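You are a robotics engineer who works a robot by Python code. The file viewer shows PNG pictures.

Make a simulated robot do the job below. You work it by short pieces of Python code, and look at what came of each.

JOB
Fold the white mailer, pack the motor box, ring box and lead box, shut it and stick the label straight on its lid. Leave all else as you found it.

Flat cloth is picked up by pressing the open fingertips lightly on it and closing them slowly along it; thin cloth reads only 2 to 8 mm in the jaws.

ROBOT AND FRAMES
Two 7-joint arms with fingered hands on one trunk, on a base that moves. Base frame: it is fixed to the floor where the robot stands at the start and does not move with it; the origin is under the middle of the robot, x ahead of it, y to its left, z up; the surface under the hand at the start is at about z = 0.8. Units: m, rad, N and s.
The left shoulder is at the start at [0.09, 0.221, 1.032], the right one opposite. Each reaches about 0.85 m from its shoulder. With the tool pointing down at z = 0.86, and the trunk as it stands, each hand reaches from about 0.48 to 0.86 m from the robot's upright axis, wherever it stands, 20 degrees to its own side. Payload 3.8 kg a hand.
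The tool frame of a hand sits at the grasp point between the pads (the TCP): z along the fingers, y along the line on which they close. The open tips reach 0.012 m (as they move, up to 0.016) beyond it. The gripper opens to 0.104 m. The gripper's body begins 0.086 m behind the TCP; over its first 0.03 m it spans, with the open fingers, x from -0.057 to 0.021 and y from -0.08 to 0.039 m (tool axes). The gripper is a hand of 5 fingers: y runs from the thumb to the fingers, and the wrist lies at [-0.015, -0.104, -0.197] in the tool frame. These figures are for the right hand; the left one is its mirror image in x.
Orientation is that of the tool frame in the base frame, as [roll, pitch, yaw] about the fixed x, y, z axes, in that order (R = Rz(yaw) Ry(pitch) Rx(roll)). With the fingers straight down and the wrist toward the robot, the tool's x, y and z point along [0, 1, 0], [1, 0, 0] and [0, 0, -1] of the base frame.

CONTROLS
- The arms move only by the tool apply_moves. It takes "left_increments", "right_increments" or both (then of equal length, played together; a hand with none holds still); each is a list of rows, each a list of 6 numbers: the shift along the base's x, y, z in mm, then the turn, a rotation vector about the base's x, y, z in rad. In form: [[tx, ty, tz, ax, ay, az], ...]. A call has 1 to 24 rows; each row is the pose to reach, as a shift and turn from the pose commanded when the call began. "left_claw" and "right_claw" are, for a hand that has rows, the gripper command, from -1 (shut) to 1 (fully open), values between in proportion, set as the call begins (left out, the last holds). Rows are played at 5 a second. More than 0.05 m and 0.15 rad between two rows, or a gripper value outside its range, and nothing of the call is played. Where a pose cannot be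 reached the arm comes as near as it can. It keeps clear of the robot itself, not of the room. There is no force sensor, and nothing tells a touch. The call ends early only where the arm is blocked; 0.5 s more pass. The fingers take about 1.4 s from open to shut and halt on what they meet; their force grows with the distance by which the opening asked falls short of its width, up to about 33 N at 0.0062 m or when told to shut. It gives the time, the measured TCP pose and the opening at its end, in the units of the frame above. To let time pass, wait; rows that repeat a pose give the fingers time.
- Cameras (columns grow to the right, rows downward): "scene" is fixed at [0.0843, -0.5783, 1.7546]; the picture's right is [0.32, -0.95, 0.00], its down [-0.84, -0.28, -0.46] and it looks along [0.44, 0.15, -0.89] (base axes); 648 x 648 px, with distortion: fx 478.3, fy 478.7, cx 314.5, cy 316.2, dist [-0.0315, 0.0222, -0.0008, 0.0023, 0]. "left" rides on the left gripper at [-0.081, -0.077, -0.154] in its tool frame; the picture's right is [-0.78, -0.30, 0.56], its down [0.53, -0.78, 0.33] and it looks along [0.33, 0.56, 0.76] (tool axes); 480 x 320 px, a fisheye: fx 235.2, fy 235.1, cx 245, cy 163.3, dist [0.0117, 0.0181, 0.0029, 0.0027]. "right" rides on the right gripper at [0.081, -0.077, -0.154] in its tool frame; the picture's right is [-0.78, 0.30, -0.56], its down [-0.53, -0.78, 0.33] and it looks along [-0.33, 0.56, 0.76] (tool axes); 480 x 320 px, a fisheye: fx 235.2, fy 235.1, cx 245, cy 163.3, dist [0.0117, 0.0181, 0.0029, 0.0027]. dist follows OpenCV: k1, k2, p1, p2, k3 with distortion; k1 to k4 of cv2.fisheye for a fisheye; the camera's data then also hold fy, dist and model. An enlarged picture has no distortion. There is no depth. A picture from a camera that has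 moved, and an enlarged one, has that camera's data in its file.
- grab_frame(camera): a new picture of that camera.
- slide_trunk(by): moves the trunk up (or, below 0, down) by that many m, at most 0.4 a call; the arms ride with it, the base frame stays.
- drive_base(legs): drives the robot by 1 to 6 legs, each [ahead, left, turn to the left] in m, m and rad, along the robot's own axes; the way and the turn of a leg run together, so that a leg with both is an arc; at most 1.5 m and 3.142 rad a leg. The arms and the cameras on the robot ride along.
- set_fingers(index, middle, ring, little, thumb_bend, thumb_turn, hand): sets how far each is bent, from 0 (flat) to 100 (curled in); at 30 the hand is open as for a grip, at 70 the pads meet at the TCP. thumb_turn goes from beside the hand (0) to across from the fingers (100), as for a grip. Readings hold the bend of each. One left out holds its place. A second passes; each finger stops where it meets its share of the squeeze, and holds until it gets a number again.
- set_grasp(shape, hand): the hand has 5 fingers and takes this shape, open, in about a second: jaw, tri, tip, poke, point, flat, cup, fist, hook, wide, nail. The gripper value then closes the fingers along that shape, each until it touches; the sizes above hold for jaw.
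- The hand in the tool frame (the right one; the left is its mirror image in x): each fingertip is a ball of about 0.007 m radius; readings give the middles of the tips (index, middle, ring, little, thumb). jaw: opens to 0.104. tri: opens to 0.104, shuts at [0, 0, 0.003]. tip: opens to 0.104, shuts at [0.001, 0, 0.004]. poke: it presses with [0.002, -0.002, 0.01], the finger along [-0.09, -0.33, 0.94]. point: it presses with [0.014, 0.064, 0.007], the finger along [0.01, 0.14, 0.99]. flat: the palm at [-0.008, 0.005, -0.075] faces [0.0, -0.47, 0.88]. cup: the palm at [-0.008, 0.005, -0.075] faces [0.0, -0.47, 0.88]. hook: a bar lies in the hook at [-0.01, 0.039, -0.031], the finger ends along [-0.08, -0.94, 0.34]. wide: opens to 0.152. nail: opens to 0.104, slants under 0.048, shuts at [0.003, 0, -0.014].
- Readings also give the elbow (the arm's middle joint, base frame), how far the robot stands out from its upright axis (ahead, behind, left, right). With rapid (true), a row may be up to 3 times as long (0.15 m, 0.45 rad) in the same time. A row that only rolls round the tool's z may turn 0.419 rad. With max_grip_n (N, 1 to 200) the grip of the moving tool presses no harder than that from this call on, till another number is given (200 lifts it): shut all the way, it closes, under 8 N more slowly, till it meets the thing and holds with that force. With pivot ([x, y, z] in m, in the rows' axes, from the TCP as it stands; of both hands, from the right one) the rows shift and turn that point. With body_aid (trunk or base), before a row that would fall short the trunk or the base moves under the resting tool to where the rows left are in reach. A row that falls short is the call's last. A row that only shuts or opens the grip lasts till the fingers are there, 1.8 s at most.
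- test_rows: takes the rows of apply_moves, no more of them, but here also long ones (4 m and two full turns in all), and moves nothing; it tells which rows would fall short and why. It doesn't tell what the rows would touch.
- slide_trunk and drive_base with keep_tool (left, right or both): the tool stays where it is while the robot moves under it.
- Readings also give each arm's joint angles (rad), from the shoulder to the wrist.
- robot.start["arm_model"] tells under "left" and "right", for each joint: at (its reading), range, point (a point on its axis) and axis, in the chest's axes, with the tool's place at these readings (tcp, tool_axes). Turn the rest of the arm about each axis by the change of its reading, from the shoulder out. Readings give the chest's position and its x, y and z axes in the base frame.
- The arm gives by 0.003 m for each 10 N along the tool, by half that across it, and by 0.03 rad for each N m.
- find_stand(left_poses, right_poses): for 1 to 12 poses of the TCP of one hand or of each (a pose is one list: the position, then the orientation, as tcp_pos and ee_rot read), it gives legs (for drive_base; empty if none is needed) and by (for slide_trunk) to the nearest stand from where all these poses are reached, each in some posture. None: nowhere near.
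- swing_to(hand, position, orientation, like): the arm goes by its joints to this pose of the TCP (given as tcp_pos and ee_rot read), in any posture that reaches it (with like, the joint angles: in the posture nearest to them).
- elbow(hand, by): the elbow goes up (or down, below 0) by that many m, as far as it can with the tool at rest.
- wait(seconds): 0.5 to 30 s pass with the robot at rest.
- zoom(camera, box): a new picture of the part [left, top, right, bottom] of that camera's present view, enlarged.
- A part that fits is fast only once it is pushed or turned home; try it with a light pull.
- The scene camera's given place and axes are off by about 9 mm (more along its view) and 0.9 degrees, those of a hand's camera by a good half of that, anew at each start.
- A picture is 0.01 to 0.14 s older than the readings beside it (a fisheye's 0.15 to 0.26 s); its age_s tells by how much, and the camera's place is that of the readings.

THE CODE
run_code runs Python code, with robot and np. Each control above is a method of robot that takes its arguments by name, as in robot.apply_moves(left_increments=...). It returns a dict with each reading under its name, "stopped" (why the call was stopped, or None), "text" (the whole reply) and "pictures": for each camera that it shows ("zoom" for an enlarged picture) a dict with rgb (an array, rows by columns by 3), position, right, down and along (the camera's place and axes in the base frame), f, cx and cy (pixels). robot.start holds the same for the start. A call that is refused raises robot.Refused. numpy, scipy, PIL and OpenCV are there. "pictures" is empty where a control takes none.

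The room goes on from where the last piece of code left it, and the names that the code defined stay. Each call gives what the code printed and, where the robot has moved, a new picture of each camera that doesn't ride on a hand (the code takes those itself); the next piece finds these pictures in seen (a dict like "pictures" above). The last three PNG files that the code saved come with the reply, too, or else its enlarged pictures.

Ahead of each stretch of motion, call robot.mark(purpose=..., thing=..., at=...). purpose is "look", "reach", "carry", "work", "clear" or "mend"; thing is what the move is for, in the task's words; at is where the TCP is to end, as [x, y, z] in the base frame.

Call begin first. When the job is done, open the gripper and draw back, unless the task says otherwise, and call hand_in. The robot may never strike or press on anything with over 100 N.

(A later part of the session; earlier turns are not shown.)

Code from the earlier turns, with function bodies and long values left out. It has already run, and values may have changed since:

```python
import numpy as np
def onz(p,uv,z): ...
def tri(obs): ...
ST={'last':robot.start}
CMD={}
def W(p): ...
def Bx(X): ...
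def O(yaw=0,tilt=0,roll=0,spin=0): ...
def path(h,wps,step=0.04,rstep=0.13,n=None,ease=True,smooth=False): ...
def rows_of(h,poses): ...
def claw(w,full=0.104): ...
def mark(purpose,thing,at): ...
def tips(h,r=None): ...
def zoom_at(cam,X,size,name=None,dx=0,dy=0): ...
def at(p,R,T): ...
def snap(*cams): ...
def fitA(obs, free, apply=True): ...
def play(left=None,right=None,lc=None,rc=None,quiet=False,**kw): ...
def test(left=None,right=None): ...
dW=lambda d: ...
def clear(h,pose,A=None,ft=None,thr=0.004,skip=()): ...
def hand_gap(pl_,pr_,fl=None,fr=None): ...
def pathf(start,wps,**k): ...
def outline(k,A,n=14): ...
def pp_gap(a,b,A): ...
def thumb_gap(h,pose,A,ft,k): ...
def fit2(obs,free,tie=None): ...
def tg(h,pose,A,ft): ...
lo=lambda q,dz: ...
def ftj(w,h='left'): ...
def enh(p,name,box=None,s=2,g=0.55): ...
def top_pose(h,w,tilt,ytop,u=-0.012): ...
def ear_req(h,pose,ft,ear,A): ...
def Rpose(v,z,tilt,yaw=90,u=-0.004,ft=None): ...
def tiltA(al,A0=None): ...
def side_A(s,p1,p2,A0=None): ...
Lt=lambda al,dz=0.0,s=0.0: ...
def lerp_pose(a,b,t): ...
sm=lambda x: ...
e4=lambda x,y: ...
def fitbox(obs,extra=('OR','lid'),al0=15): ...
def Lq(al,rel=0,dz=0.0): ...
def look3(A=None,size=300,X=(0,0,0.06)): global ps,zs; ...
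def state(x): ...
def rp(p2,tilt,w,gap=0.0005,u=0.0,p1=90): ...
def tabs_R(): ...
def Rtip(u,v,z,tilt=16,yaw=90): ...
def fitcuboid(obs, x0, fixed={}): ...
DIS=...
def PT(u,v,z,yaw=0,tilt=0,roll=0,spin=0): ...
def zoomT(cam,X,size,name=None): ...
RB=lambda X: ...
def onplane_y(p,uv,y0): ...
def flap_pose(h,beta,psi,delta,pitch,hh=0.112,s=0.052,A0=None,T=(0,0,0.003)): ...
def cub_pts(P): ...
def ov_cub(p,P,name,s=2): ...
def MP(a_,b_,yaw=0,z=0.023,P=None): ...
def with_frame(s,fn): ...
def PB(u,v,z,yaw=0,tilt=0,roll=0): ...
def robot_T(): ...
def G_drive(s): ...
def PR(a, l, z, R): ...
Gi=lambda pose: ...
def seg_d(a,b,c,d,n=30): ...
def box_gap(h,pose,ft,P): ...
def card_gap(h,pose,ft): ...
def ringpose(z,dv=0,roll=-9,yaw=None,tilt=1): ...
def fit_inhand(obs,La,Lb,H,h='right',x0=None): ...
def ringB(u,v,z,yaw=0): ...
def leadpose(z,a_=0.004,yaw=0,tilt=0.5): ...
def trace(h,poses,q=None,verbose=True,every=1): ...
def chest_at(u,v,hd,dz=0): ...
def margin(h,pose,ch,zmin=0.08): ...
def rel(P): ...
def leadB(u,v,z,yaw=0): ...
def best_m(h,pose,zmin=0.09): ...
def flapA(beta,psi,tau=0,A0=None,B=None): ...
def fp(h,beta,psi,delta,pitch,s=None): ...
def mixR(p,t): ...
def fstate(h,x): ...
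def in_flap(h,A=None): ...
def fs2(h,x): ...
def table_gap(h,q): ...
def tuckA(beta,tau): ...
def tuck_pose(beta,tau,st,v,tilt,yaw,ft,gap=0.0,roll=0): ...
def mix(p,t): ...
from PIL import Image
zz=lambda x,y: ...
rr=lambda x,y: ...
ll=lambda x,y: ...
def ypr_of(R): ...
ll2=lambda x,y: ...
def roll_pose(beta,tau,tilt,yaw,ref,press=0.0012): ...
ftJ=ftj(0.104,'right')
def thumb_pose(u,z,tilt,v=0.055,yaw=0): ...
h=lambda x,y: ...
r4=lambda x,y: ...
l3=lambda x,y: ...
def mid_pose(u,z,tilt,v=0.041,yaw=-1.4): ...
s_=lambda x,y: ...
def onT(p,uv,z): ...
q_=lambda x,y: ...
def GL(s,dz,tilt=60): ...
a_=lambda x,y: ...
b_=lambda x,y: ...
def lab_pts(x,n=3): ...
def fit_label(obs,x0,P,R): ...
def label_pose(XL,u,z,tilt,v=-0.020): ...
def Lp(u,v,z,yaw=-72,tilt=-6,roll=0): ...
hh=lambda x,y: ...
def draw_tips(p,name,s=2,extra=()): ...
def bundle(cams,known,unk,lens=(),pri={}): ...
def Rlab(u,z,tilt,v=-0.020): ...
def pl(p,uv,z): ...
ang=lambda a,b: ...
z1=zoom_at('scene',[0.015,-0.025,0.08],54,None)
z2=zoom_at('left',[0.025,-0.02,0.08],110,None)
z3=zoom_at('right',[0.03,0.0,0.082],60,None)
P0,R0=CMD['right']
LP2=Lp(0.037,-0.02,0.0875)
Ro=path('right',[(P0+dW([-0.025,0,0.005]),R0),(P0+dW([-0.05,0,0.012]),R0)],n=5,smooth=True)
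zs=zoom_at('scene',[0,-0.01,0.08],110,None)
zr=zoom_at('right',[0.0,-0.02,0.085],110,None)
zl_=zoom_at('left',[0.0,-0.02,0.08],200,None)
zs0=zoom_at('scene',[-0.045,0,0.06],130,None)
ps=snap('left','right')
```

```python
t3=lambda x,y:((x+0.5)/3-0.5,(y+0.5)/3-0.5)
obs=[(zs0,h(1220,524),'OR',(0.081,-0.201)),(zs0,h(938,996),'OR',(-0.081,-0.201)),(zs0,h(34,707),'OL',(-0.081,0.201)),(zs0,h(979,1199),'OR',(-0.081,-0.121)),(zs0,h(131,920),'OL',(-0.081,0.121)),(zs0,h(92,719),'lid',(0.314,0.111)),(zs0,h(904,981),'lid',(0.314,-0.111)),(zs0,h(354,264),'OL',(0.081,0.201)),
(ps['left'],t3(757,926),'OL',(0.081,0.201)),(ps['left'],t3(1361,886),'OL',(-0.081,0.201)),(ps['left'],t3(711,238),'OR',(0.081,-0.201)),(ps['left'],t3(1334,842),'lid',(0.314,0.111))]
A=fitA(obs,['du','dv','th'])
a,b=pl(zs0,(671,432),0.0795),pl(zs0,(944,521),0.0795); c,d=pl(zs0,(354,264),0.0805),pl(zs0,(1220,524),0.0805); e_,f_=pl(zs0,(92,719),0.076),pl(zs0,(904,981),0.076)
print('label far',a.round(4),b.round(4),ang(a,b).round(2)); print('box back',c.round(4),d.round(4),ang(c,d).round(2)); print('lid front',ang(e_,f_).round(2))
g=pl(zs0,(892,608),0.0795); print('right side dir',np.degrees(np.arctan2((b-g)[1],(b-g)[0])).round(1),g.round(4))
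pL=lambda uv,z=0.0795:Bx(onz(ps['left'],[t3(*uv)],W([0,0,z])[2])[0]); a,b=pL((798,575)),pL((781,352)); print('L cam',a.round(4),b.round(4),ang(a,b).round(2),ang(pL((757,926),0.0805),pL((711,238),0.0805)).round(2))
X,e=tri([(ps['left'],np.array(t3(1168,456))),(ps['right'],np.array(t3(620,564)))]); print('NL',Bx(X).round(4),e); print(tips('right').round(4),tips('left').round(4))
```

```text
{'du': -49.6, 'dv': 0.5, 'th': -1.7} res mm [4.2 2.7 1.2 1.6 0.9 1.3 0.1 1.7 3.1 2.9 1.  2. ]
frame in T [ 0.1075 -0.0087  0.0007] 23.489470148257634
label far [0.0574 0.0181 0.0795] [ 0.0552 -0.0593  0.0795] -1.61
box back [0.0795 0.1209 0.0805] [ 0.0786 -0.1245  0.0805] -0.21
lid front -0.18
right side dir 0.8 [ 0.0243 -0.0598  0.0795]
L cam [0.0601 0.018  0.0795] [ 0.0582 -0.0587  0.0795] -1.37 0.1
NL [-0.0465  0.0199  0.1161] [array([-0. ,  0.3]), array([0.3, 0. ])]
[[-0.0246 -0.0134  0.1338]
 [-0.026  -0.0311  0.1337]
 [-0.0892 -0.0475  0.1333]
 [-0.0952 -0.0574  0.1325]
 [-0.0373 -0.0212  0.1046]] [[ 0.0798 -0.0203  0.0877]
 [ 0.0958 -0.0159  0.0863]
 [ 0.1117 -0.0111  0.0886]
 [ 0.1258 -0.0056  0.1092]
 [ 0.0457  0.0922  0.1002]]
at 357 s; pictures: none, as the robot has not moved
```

```python
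P0,R0=CMD['right']; print(Bx(P0).round(4),ypr_of(R0),ypr_of(CMD['left'][1]))
LP3=Lp(0.042,-0.02,0.0855,yaw=-71)
Lq=path('left',[Lp(0.082,-0.018,0.098,yaw=-70.5),Lp(0.052,-0.02,0.102,yaw=-71),Lp(0.0425,-0.02,0.095,yaw=-71),LP3],step=0.011,smooth=True); print(len(Lq),hand_gap(LP3,CMD['right']))
mark('mend','label',LP3[0])
play(left=Lq,right=path('right',[(P0+dW([0.001,0,0.004]),R0)],n=3),rc=claw(0.032))
r=ST['last']; print(r['right_gripper_width'],r['right_fingertips'],tips('right').round(4))
zs=zoom_at('scene',[0,-0.01,0.08],110,None); zr=zoom_at('right',[-0.03,-0.02,0.095],110,None); zl_=zoom_at('left',[-0.01,-0.02,0.09],200,None)
Image.fromarray(zr['rgb']).resize((960,960),Image.LANCZOS).save('r.png'); Image.fromarray(zs['rgb']).resize((972,972),Image.LANCZOS).save('zs.png'); Image.fromarray(zl_['rgb']).resize((960,960),Image.LANCZOS).save('l.png')
```

```text
[-0.0341 -0.0222  0.1212] [ 0.2 69.   1.9] [-70.3  -6.    0. ]
7 palm-i2 35
left tcp [0.0196 0.034  0.0998] err mm [-1.  -0.3  4.6] rot [-0.012 -0.007  0.006] w 0.1039 q [ 1.52  0.3  -0.85  1.35  1.23 -1.52 -0.28] elb [-0.19  0.34  0.17]
right tcp [-0.0344 -0.0232  0.1239] err mm [-1.3 -1.  -1.3] rot [-0.    -0.005 -0.002] w 0.0301 q [ 1.2   0.82 -1.43  2.26 -0.84 -1.3   1.68] elb [-0.37 -0.35  0.11]
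0.0301 [[0.0091, 0.0238, 0.0038], [-0.009, 0.0222, 0.0041], [-0.0253, -0.0068, -0.0562], [-0.0352, -0.0094, -0.0617], [-0.0006, -0.0231, 0.004]] [[-0.0225 -0.0148  0.1451]
 [-0.0227 -0.0328  0.1429]
 [-0.0894 -0.049   0.1365]
 [-0.0954 -0.0588  0.1357]
 [-0.0389 -0.023   0.1008]]
at 359 s; pictures: scene, r.png, zs.png, l.png
```

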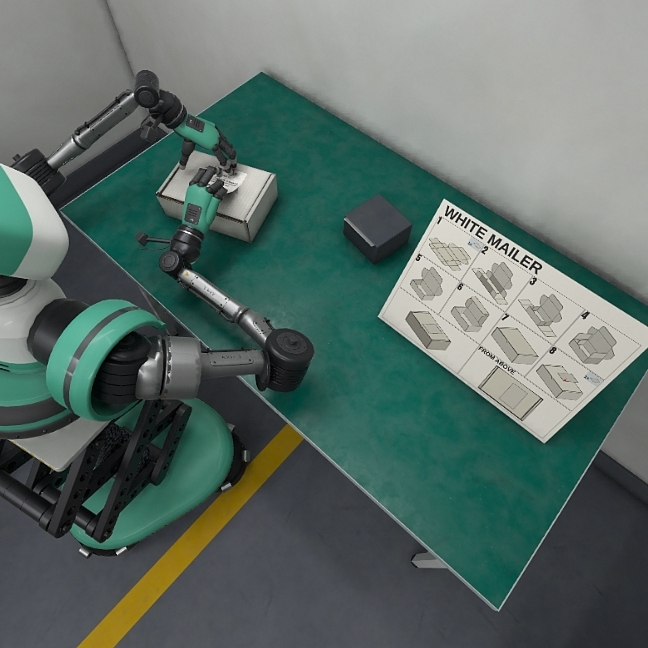

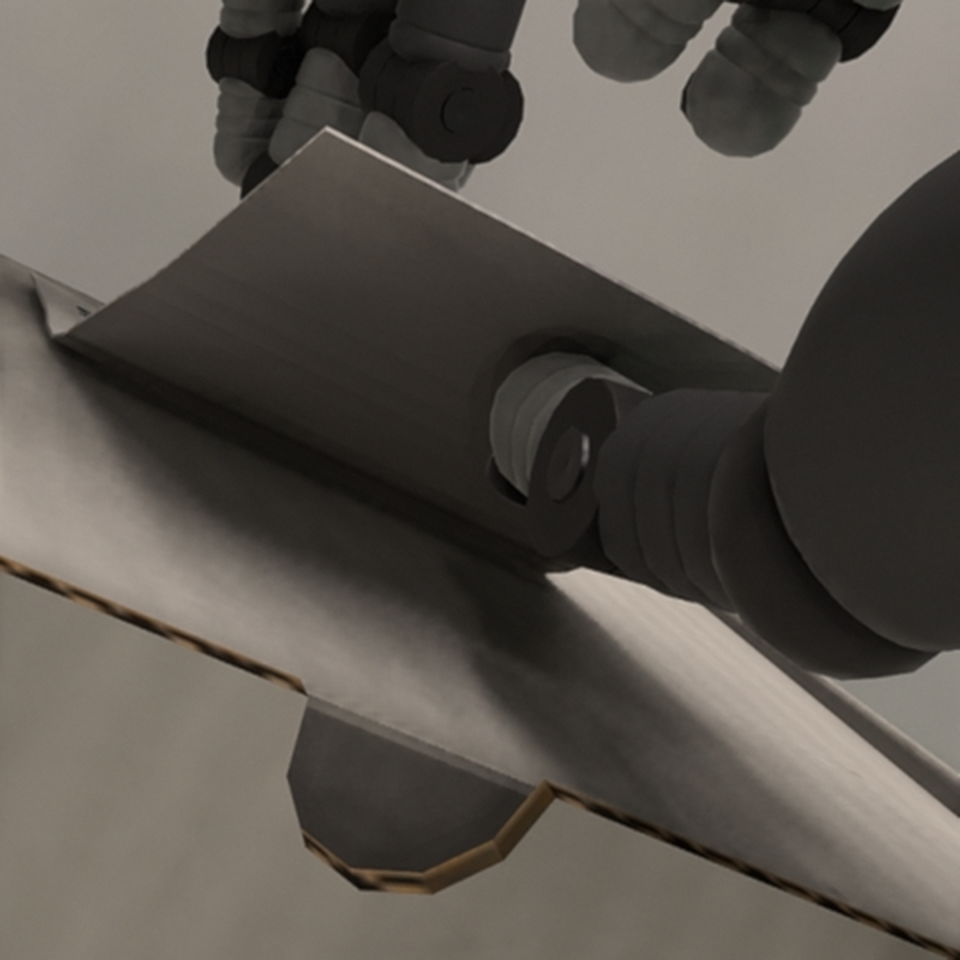

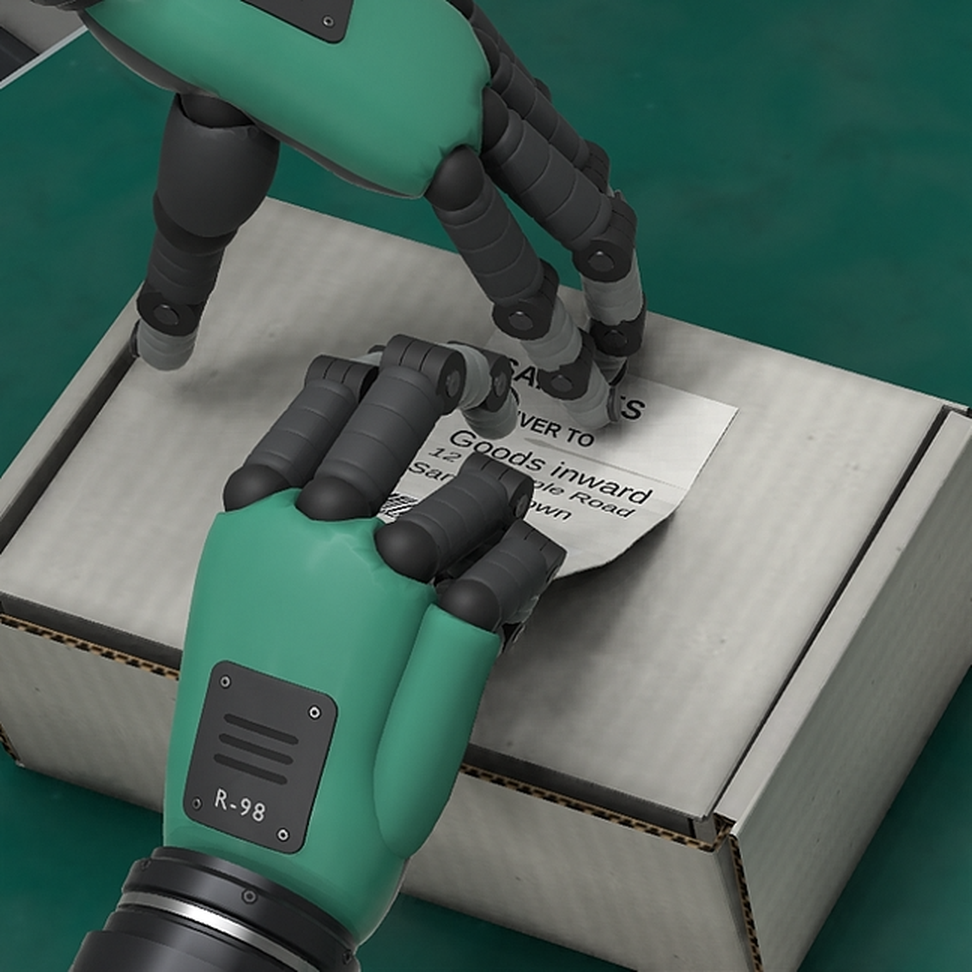

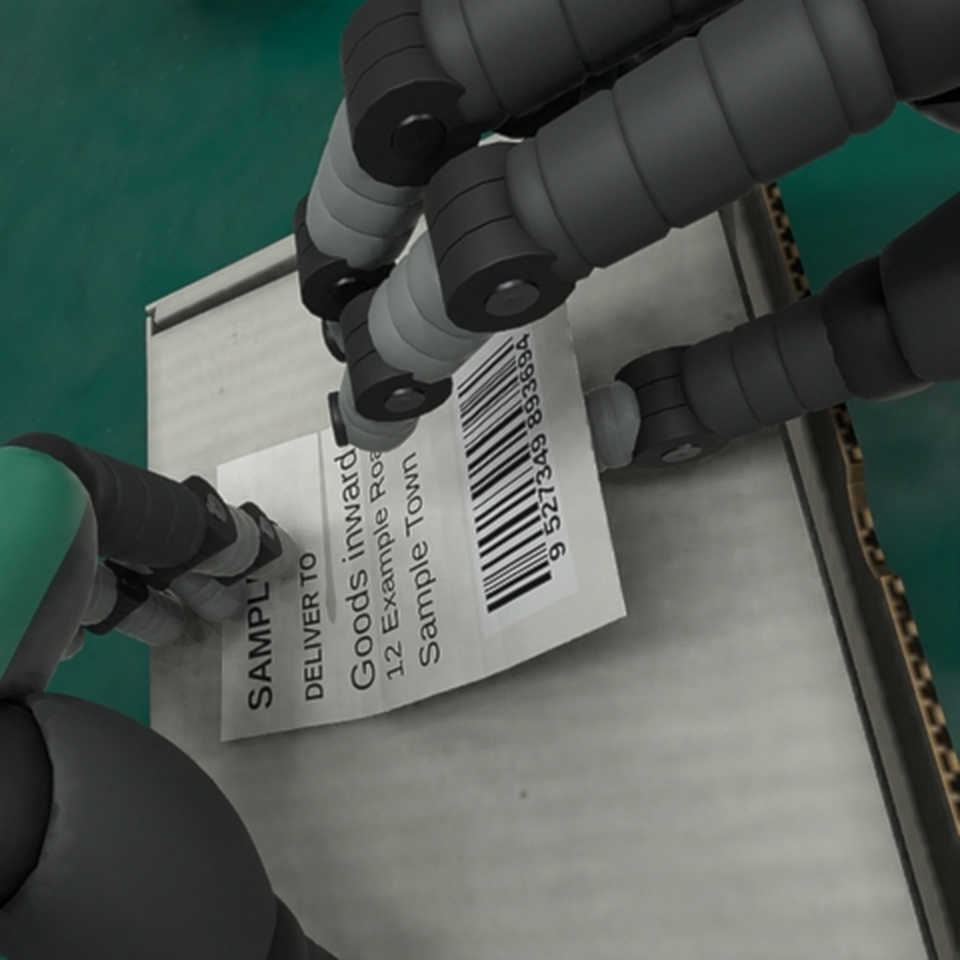

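```python
P0,R0=CMD['right']; w6=(P0+dW([-0.012,0,-0.001]),R0)
mark('clear','label',w6[0])
play(right=path('right',[w6],n=3,ease=False))
r=ST['last']; print(r['right_gripper_width'],r['right_fingertips'],tips('right').round(4))
zs=zoom_at('scene',[0,-0.01,0.08],110,None); zr=zoom_at('right',[-0.03,-0.02,0.095],110,None); zl_=zoom_at('left',[-0.01,-0.02,0.09],200,None)
Image.fromarray(zr['rgb']).resize((960,960),Image.LANCZOS).save('r.png'); Image.fromarray(zs['rgb']).resize((972,972),Image.LANCZOS).save('zs.png'); Image.fromarray(zl_['rgb']).resize((960,960),Image.LANCZOS).save('l.png')
```

```text
left tcp [0.0195 0.0342 0.0995] err mm [-1.1 -0.2  4.3] rot [-0.012 -0.007  0.006] w 0.1036 q [ 1.52  0.3  -0.85  1.35  1.23 -1.52 -0.27] elb [-0.19  0.34  0.16]
right tcp [-0.0463 -0.0223  0.1227] err mm [-1.2 -0.1 -1.5] rot [-0.    -0.005 -0.002] w 0.0338 q [ 1.21  0.84 -1.46  2.29 -0.85 -1.33  1.67] elb [-0.38 -0.35  0.11]
0.0338 [[0.0091, 0.0238, 0.0038], [-0.009, 0.0222, 0.0041], [-0.0253, -0.0068, -0.0562], [-0.0352, -0.0094, -0.0617], [-0.0002, -0.0242, 0.0031]] [[-0.0344 -0.0139  0.1439]
 [-0.0346 -0.0319  0.1417]
 [-0.1013 -0.0481  0.1353]
 [-0.1073 -0.058   0.1345]
 [-0.052  -0.0217  0.0989]]
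at 361 s; pictures: scene, r.png, zs.png, l.png
```

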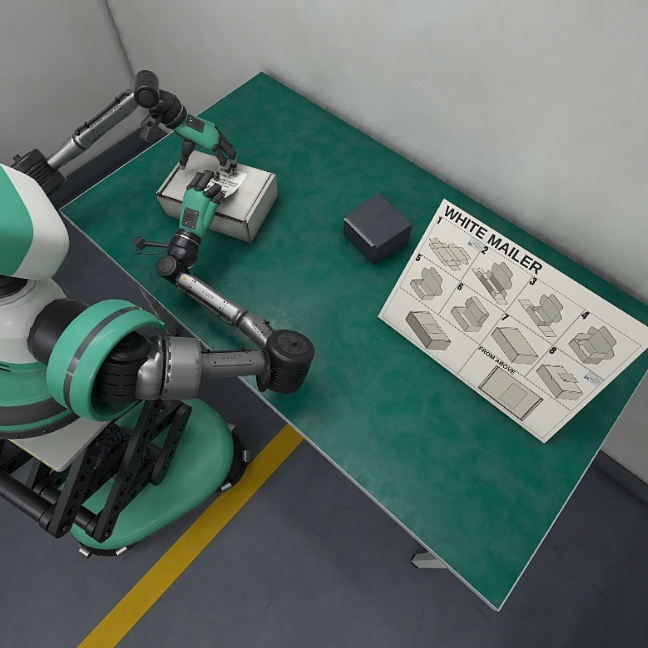

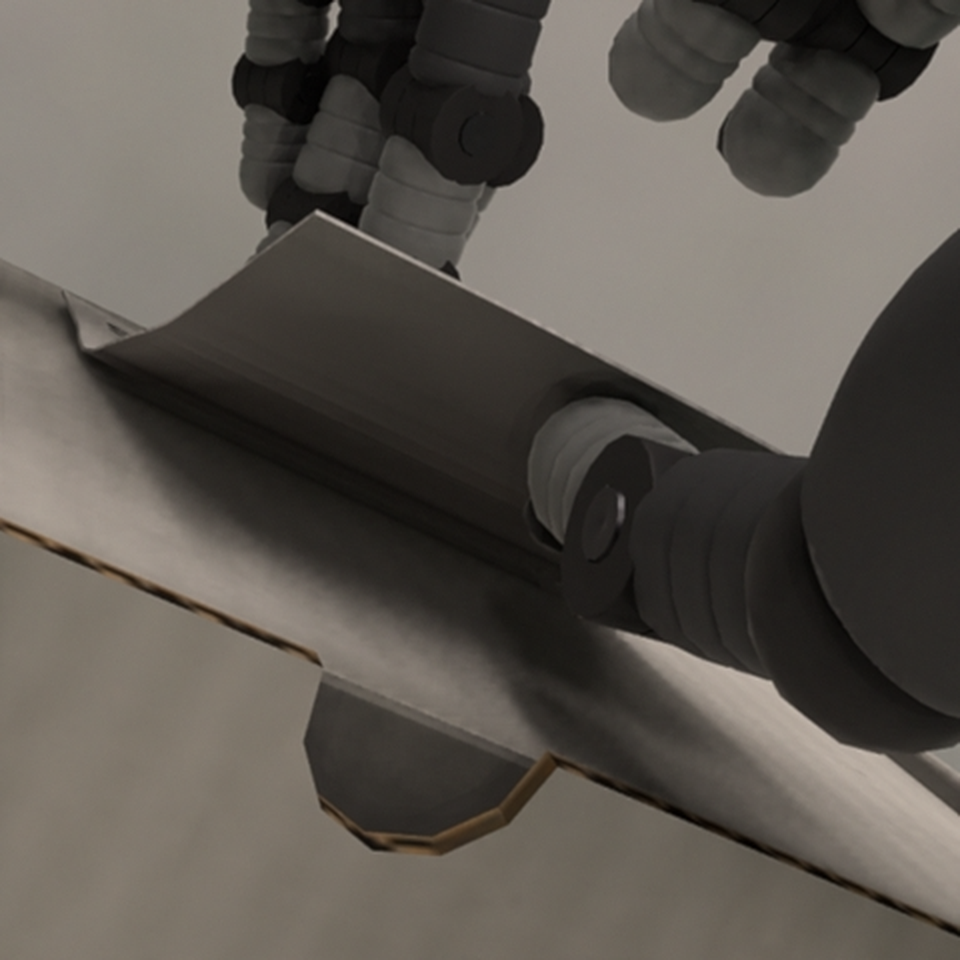

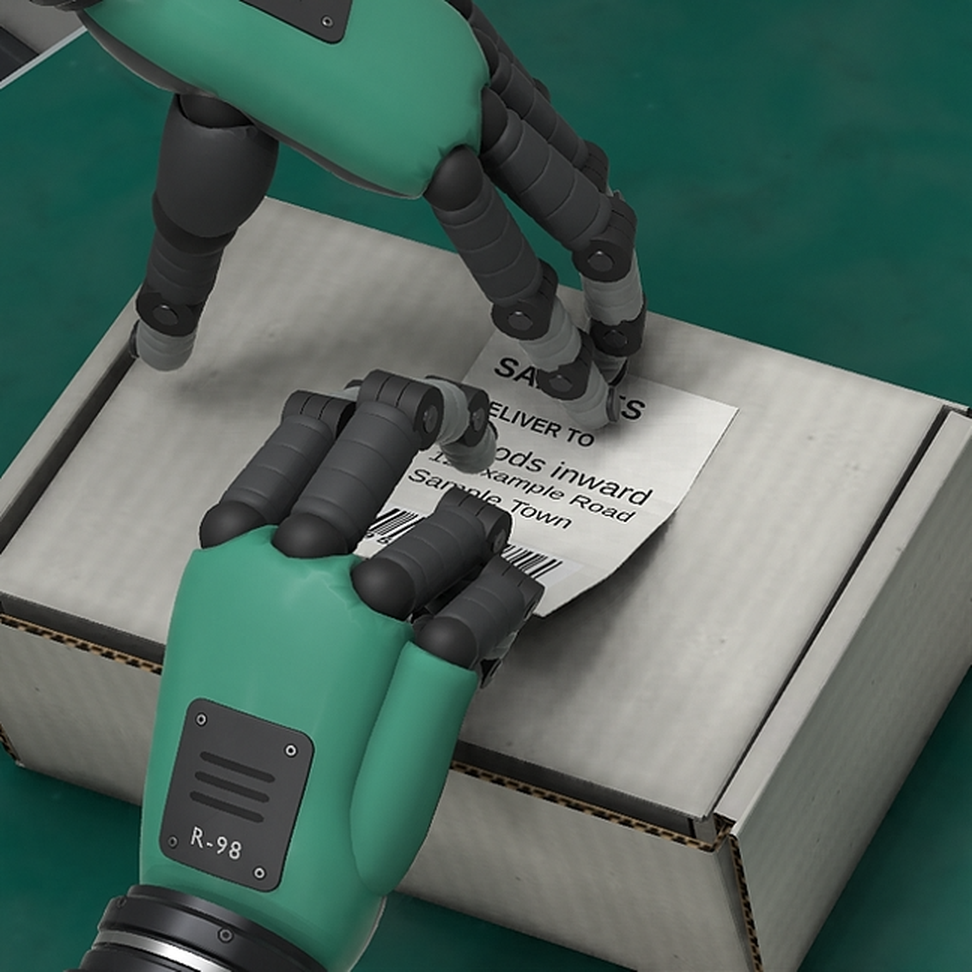

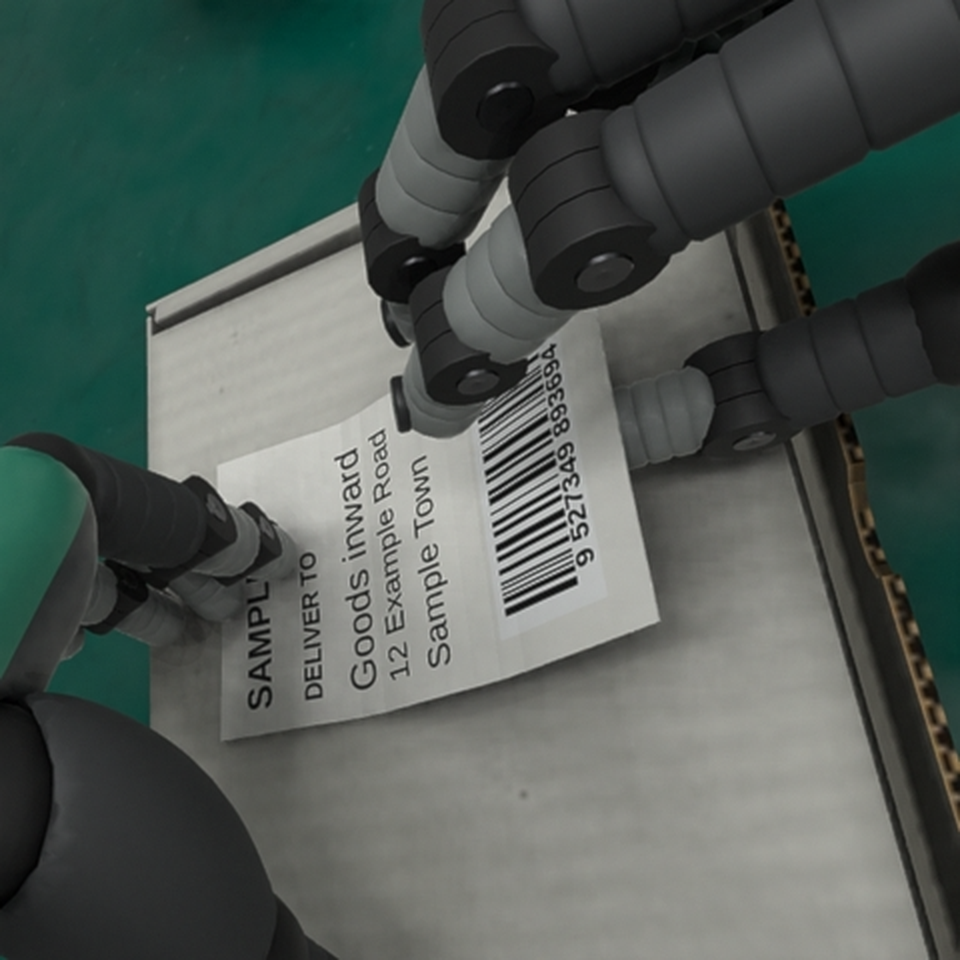

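```python
P0,R0=CMD['right']
RC1=PB(-0.115,-0.075,0.17,-2,55)
Rp_=path('right',[(P0+dW([-0.03,0,0.004]),R0),RC1],n=7,smooth=True)
ft36=ftj(0.036); print(ft36.round(4))
def Lq_(u,z,v=-0.02): return at([u,v,z],O(-84,0,0),np.array([0,0,0.0037]))
M1=Lq_(-0.004,0.0848)
Lr=[CMD['left']]*2+path('left',[(CMD['left'][0]+dW([-0.002,0,0.014]),CMD['left'][1]),Lq_(0.008,0.116),Lq_(-0.0035,0.102),Lq_(-0.004,0.091),M1],step=0.012,rstep=0.07,smooth=True,ease=False)
print(len(Lr)); test(left=Lr,right=Rp_)
print([hand_gap(Lr[i],Rp_[min(i,6)],fl=ft36) for i in range(0,len(Lr),2)],[clear('right',p,thr=0.008) for p in Rp_]); print(Bx(ft36@M1[1].T+M1[0]).round(4))
```

```text
[[-0.0057  0.0242  0.0044]
 [ 0.011   0.0254  0.0036]
 [ 0.0265  0.0258 -0.0002]
 [ 0.0421  0.0277 -0.0118]
 [ 0.0001 -0.0256  0.0033]]
11
left d 0.524..0.543 step 0.017 0.052 every row is in reach
right d 0.200..0.298 step 0.019 0.055 right hand would fall short: row 4, 5, 6, 7 (row 4: joint 4 at its end (1 is at the shoulder); short by 0.004 m and 0.017 rad; the last pose is in reach with the trunk moved by 0.1 m; with body_aid the robot looks for a place from which the rows are in reach)
['palm-i3 55', 'palm-i2 78', 'palm-i2 89', 'palm-i2 90', 'palm-i3 76', 'palm-i3 75'] ['', '', '', '', '', '', '']
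[[-0.0072 -0.0447  0.0841]
 [ 0.0096 -0.0441  0.0849]
 [ 0.025  -0.0429  0.0887]
 [ 0.0407 -0.0432  0.1003]
 [-0.0066  0.0054  0.0852]]
at 361 s; pictures: scene
```

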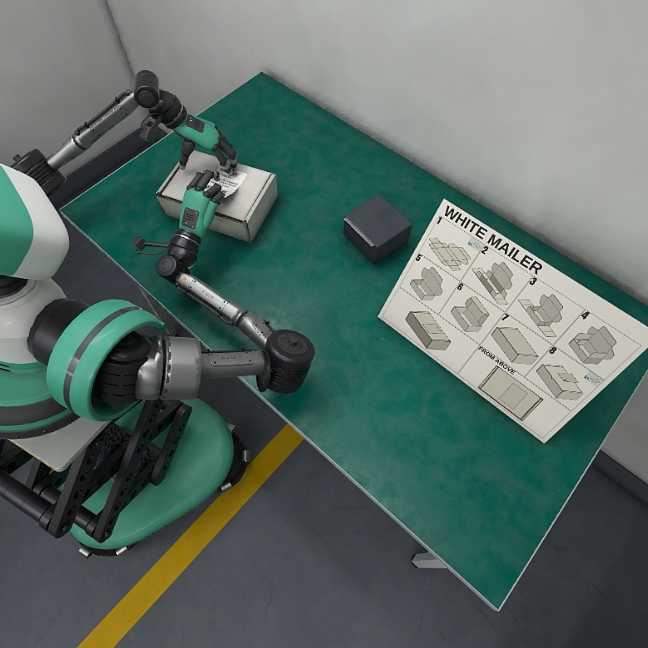

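```python
RC1=PB(-0.05,-0.20,0.20,-18,25)
Rp_=path('right',[(P0+dW([-0.021,0,0.001]),R0),PB(-0.066,-0.035,0.15,-2,60,1),PB(-0.05,-0.10,0.188,-9,41),RC1],n=11,smooth=True,ease=False)
Rp_=path('right',[(P0+dW([-0.022,0,0.001]),R0)],n=2,ease=False)+pathf((P0+dW([-0.022,0,0.001]),R0),[PB(-0.066,-0.035,0.15,-2,60,1),PB(-0.05,-0.10,0.188,-9,41),RC1],n=9,smooth=True)
Lr=[CMD['left']]*3+Lr[2:]
test(left=Lr,right=Rp_)
print([hand_gap(Lr[i],Rp_[min(i,10)],fl=ft36) for i in range(len(Lr))],[clear('right',p,thr=0.008) for p in Rp_])
t_=robot.test_rows(right_increments=rows_of('right',Rp_))['text']
if 'every row is in reach' in t_:
    mark('work','label',M1[0])
    play(left=Lr[:3],right=Rp_[:3],quiet=True)
    play(left=Lr[3:],right=Rp_[3:],lc=claw(0.036))
    print(tips('left').round(4),ST['last']['left_gripper_width'])
    zs=zoom_at('scene',[0,-0.01,0.08],110,None); zl_=zoom_at('left',[0.0,-0.02,0.08],200,None)
    Image.fromarray(zs['rgb']).resize((1296,1296),Image.LANCZOS).save('zs.png'); Image.fromarray(zl_['rgb']).resize((960,960),Image.LANCZOS).save('l.png')
```

```text
left d 0.524..0.543 step 0.017 0.052 every row is in reach
right d 0.260..0.319 step 0.029 0.105 every row is in reach
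['palm-i3 51', 'palm-i3 61', 'palm-i3 59', 'palm-i3 59', 'palm-i3 59', 'palm-i3 57', 'i1-i3 58', 'i1-i3 64', 'cam-cam 75', 'cam-cam 83', 'cam-cam 103', 'cam-cam 107'] ['', '', '', '', '', '', '', '', '', '', '']
left tcp [-0.0059 -0.0212  0.0913] err mm [-1.9 -1.2  2.8] rot [-0.006 -0.003  0.001] w 0.0368 q [ 1.48  0.2  -0.84  1.32  1.3  -1.47 -0.46] elb [-0.2   0.31  0.15]
right tcp [-0.0519 -0.1999  0.1991] err mm [-1.9  0.1 -0.9] rot [-0.002 -0.005  0.002] w 0.0338 q [ 1.49  1.12 -0.86  2.27  0.67 -1.54  1.11] elb [-0.41 -0.4   0.2 ]
[[-0.0097 -0.047   0.0873]
 [ 0.0066 -0.0452  0.0886]
 [ 0.0244 -0.0445  0.09  ]
 [ 0.0395 -0.0441  0.1038]
 [-0.0089  0.0048  0.0879]] 0.0368
at 364 s; pictures: scene, zs.png, l.png
```

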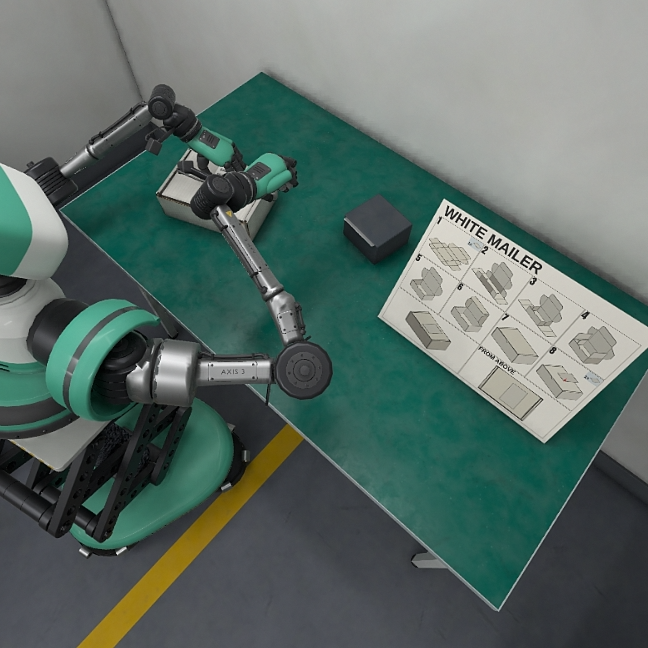

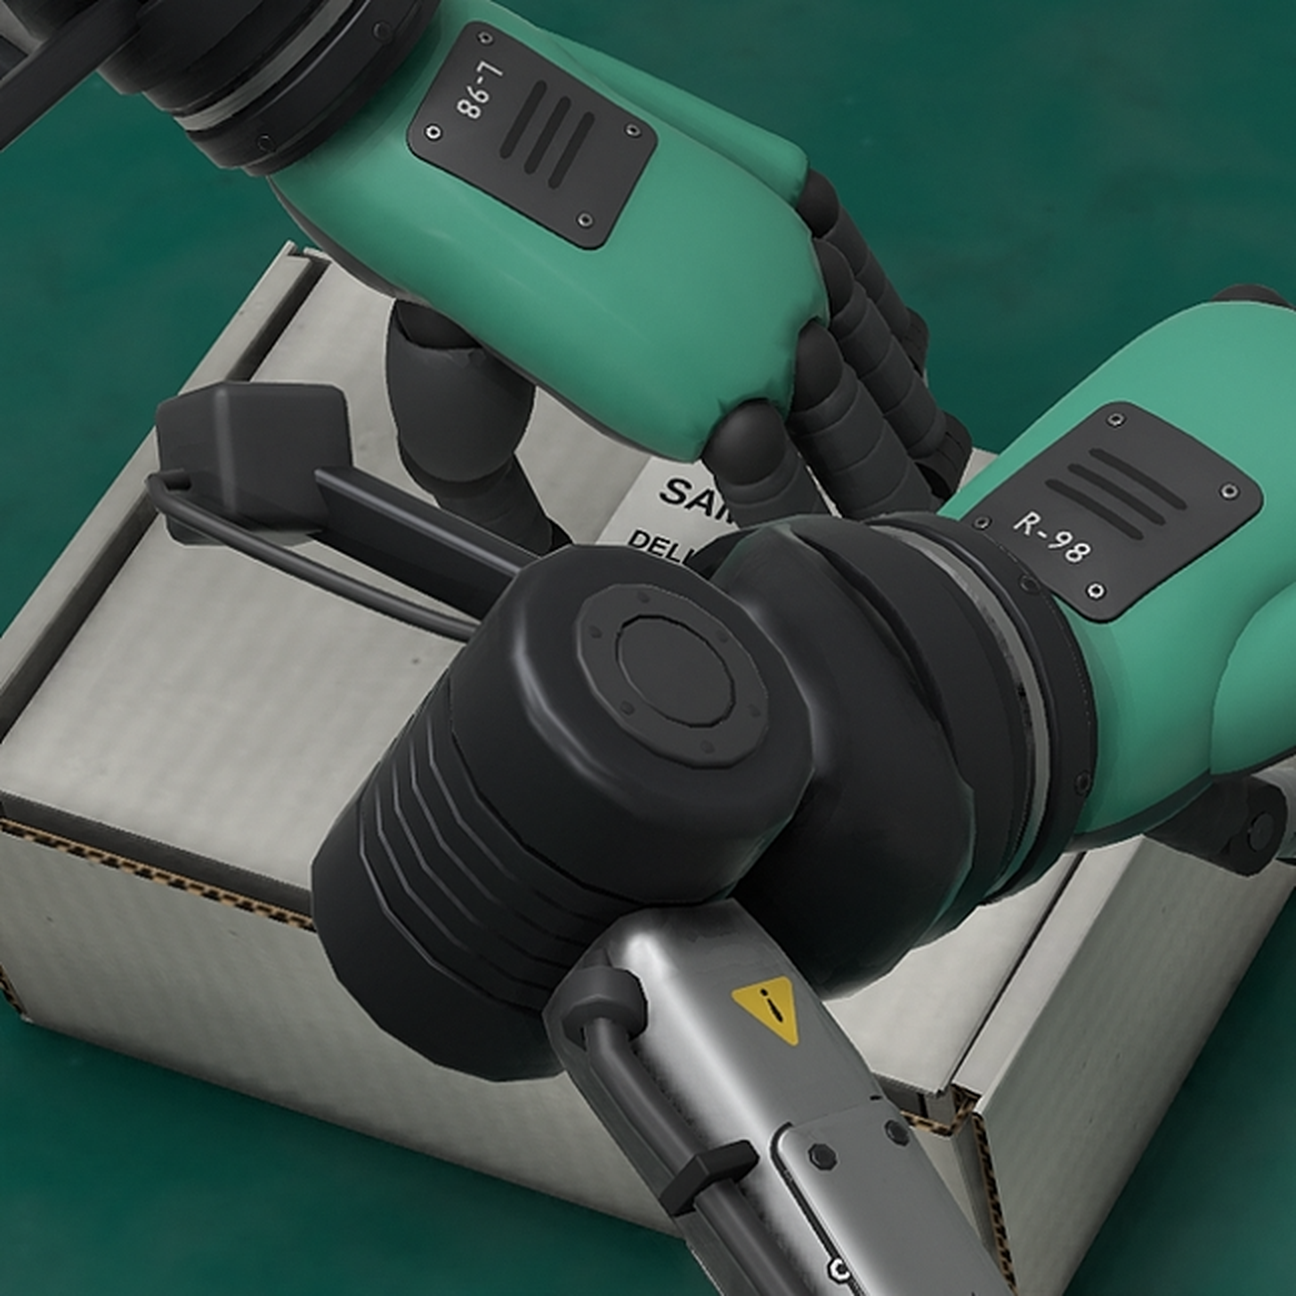

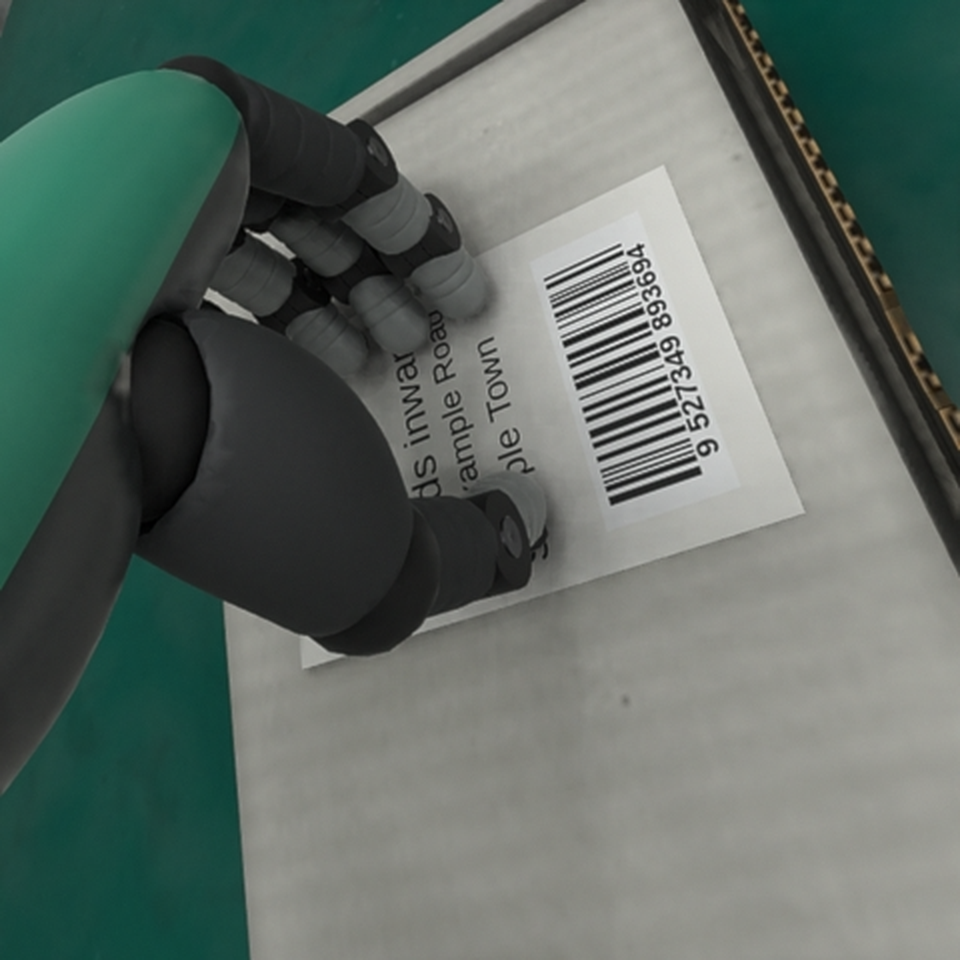

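```python
M2=Lq_(-0.042,0.0818)
Ls=[Lq_(-0.004,0.0828),Lq_(-0.004,0.0828)]+pathf(Lq_(-0.004,0.0828),[Lq_(-0.005,0.097),Lq_(-0.023,0.104),Lq_(-0.041,0.097),Lq_(-0.042,0.088),M2],step=0.011,smooth=True,ease=False)+[M2]
RC2=PT(0.11,-0.37,0.22,-8,20)
Rs_=path('right',[RC2],n=8); print(len(Ls),card_gap('right',RC2,ftJ),box_gap('right',RC2,ftJ,DIS)); test(left=Ls,right=Rs_)
if 'every row is in reach' in robot.test_rows(right_increments=rows_of('right',Rs_))['text']:
    mark('work','label',M2[0])
    play(left=Ls,right=Rs_,rc=1.0)
    print(tips('left').round(4),ST['last']['left_gripper_width'])
    zs=zoom_at('scene',[0,-0.01,0.08],110,None); zl_=zoom_at('left',[0.0,-0.02,0.08],200,None)
    Image.fromarray(zs['rgb']).resize((1296,1296),Image.LANCZOS).save('zs.png'); Image.fromarray(zl_['rgb']).resize((960,960),Image.LANCZOS).save('l.png')
```

```text
10 r3+140 m3+177
left d 0.494..0.528 step 0.011 0.000 every row is in reach
right d 0.298..0.314 step 0.023 0.035 every row is in reach
left tcp [-0.042  -0.0204  0.0901] err mm [-0.  -0.4  4.6] rot [-0.001 -0.003 -0.002] w 0.0364 q [ 1.43  0.26 -0.86  1.51  1.3  -1.48 -0.34] elb [-0.2   0.33  0.14]
right tcp [-0.1451 -0.333   0.2187] err mm [-3.4 -0.6 -0.6] rot [-0.004  0.001 -0.003] w 0.0985 q [ 1.44  1.66 -0.7   2.35  1.02 -1.43  1.11] elb [-0.56 -0.42  0.26]
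[[-0.0459 -0.0463  0.086 ]
 [-0.0296 -0.0445  0.0873]
 [-0.0117 -0.0438  0.0887]
 [ 0.0034 -0.0436  0.1025]
 [-0.0436  0.0057  0.0871]] 0.0364
at 366 s; pictures: scene, zs.png, l.png
```

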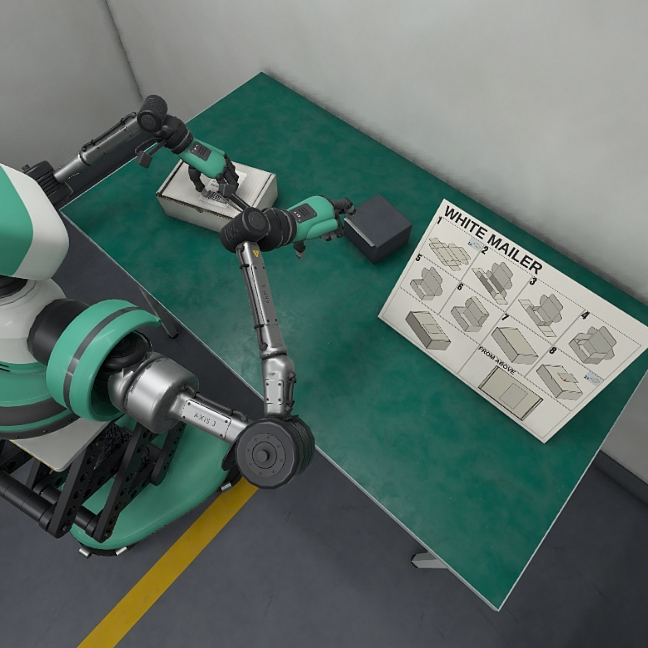

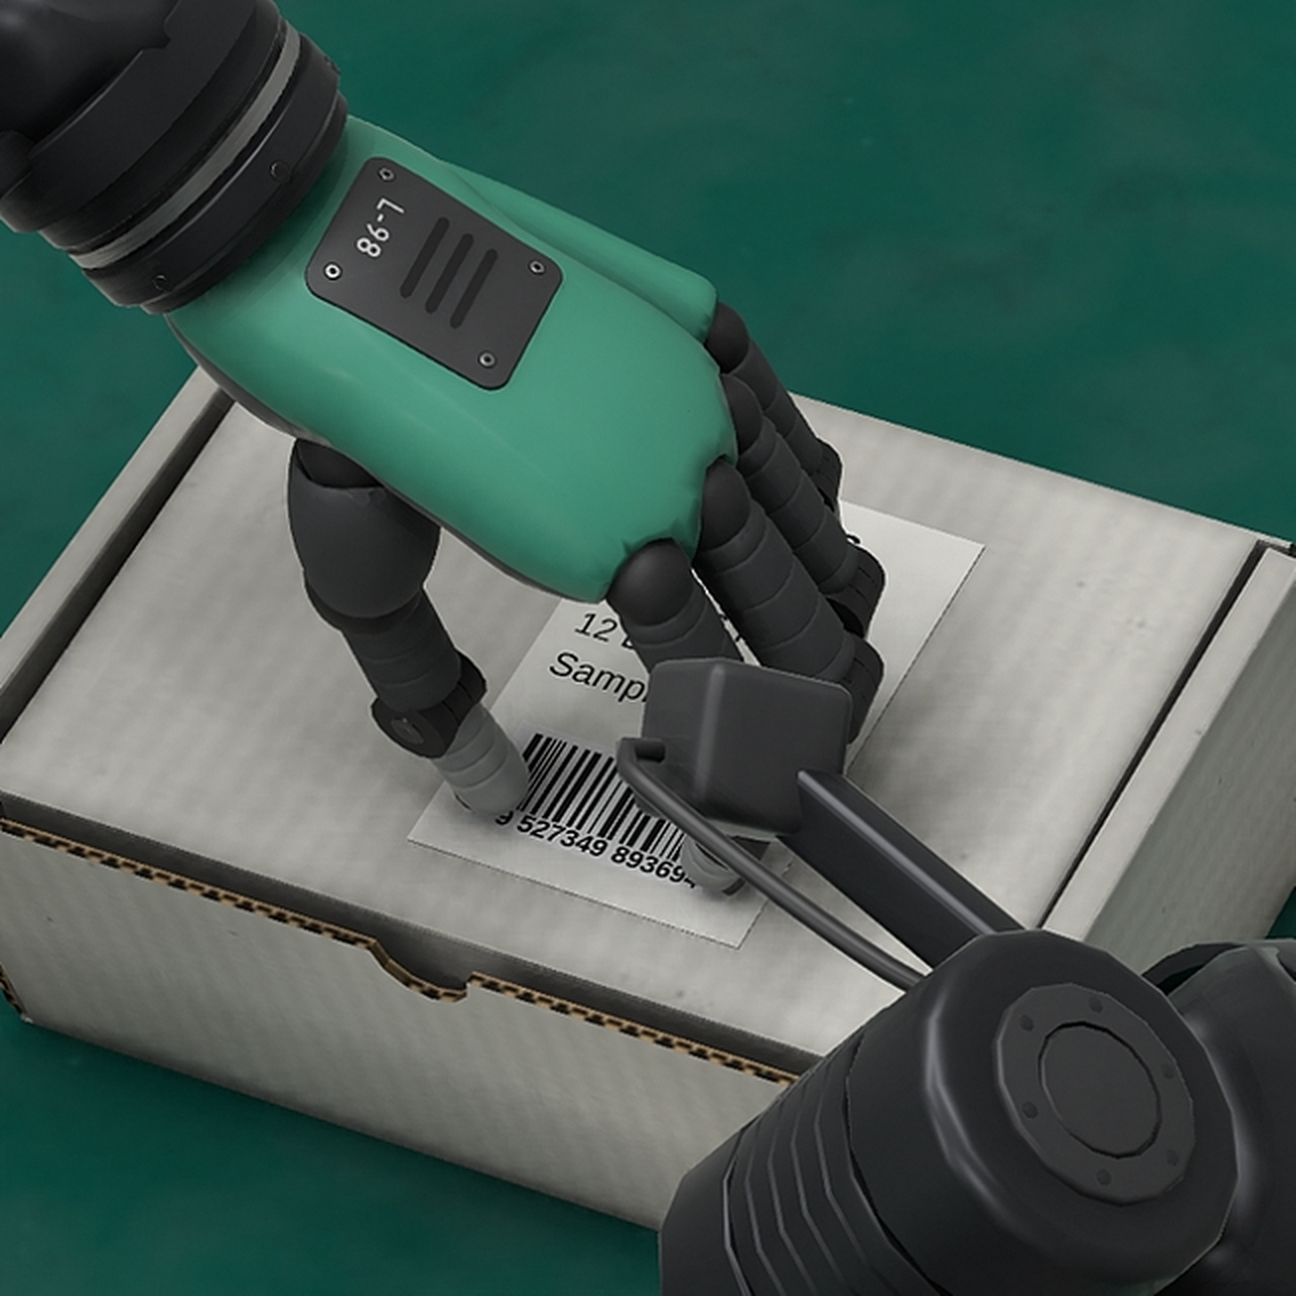

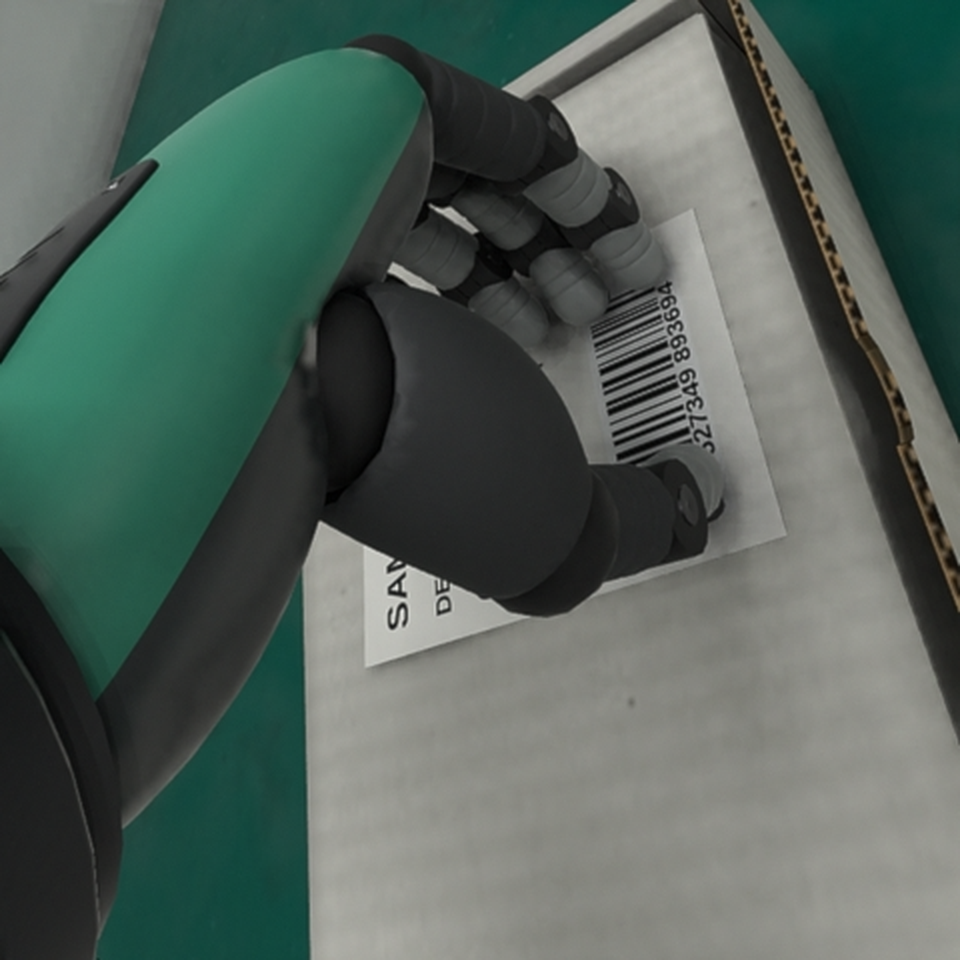

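```python
z2=zoom_at('left',[0.04,0.017,0.08],54,None); z1=zoom_at('scene',[0.04,-0.058,0.08],40,None)
Image.fromarray(z2['rgb']).resize((960,960),Image.LANCZOS).save('l.png'); Image.fromarray(z1['rgb']).save('zs.png')
```

```text
at 366 s; pictures: l.png, zs.png
```

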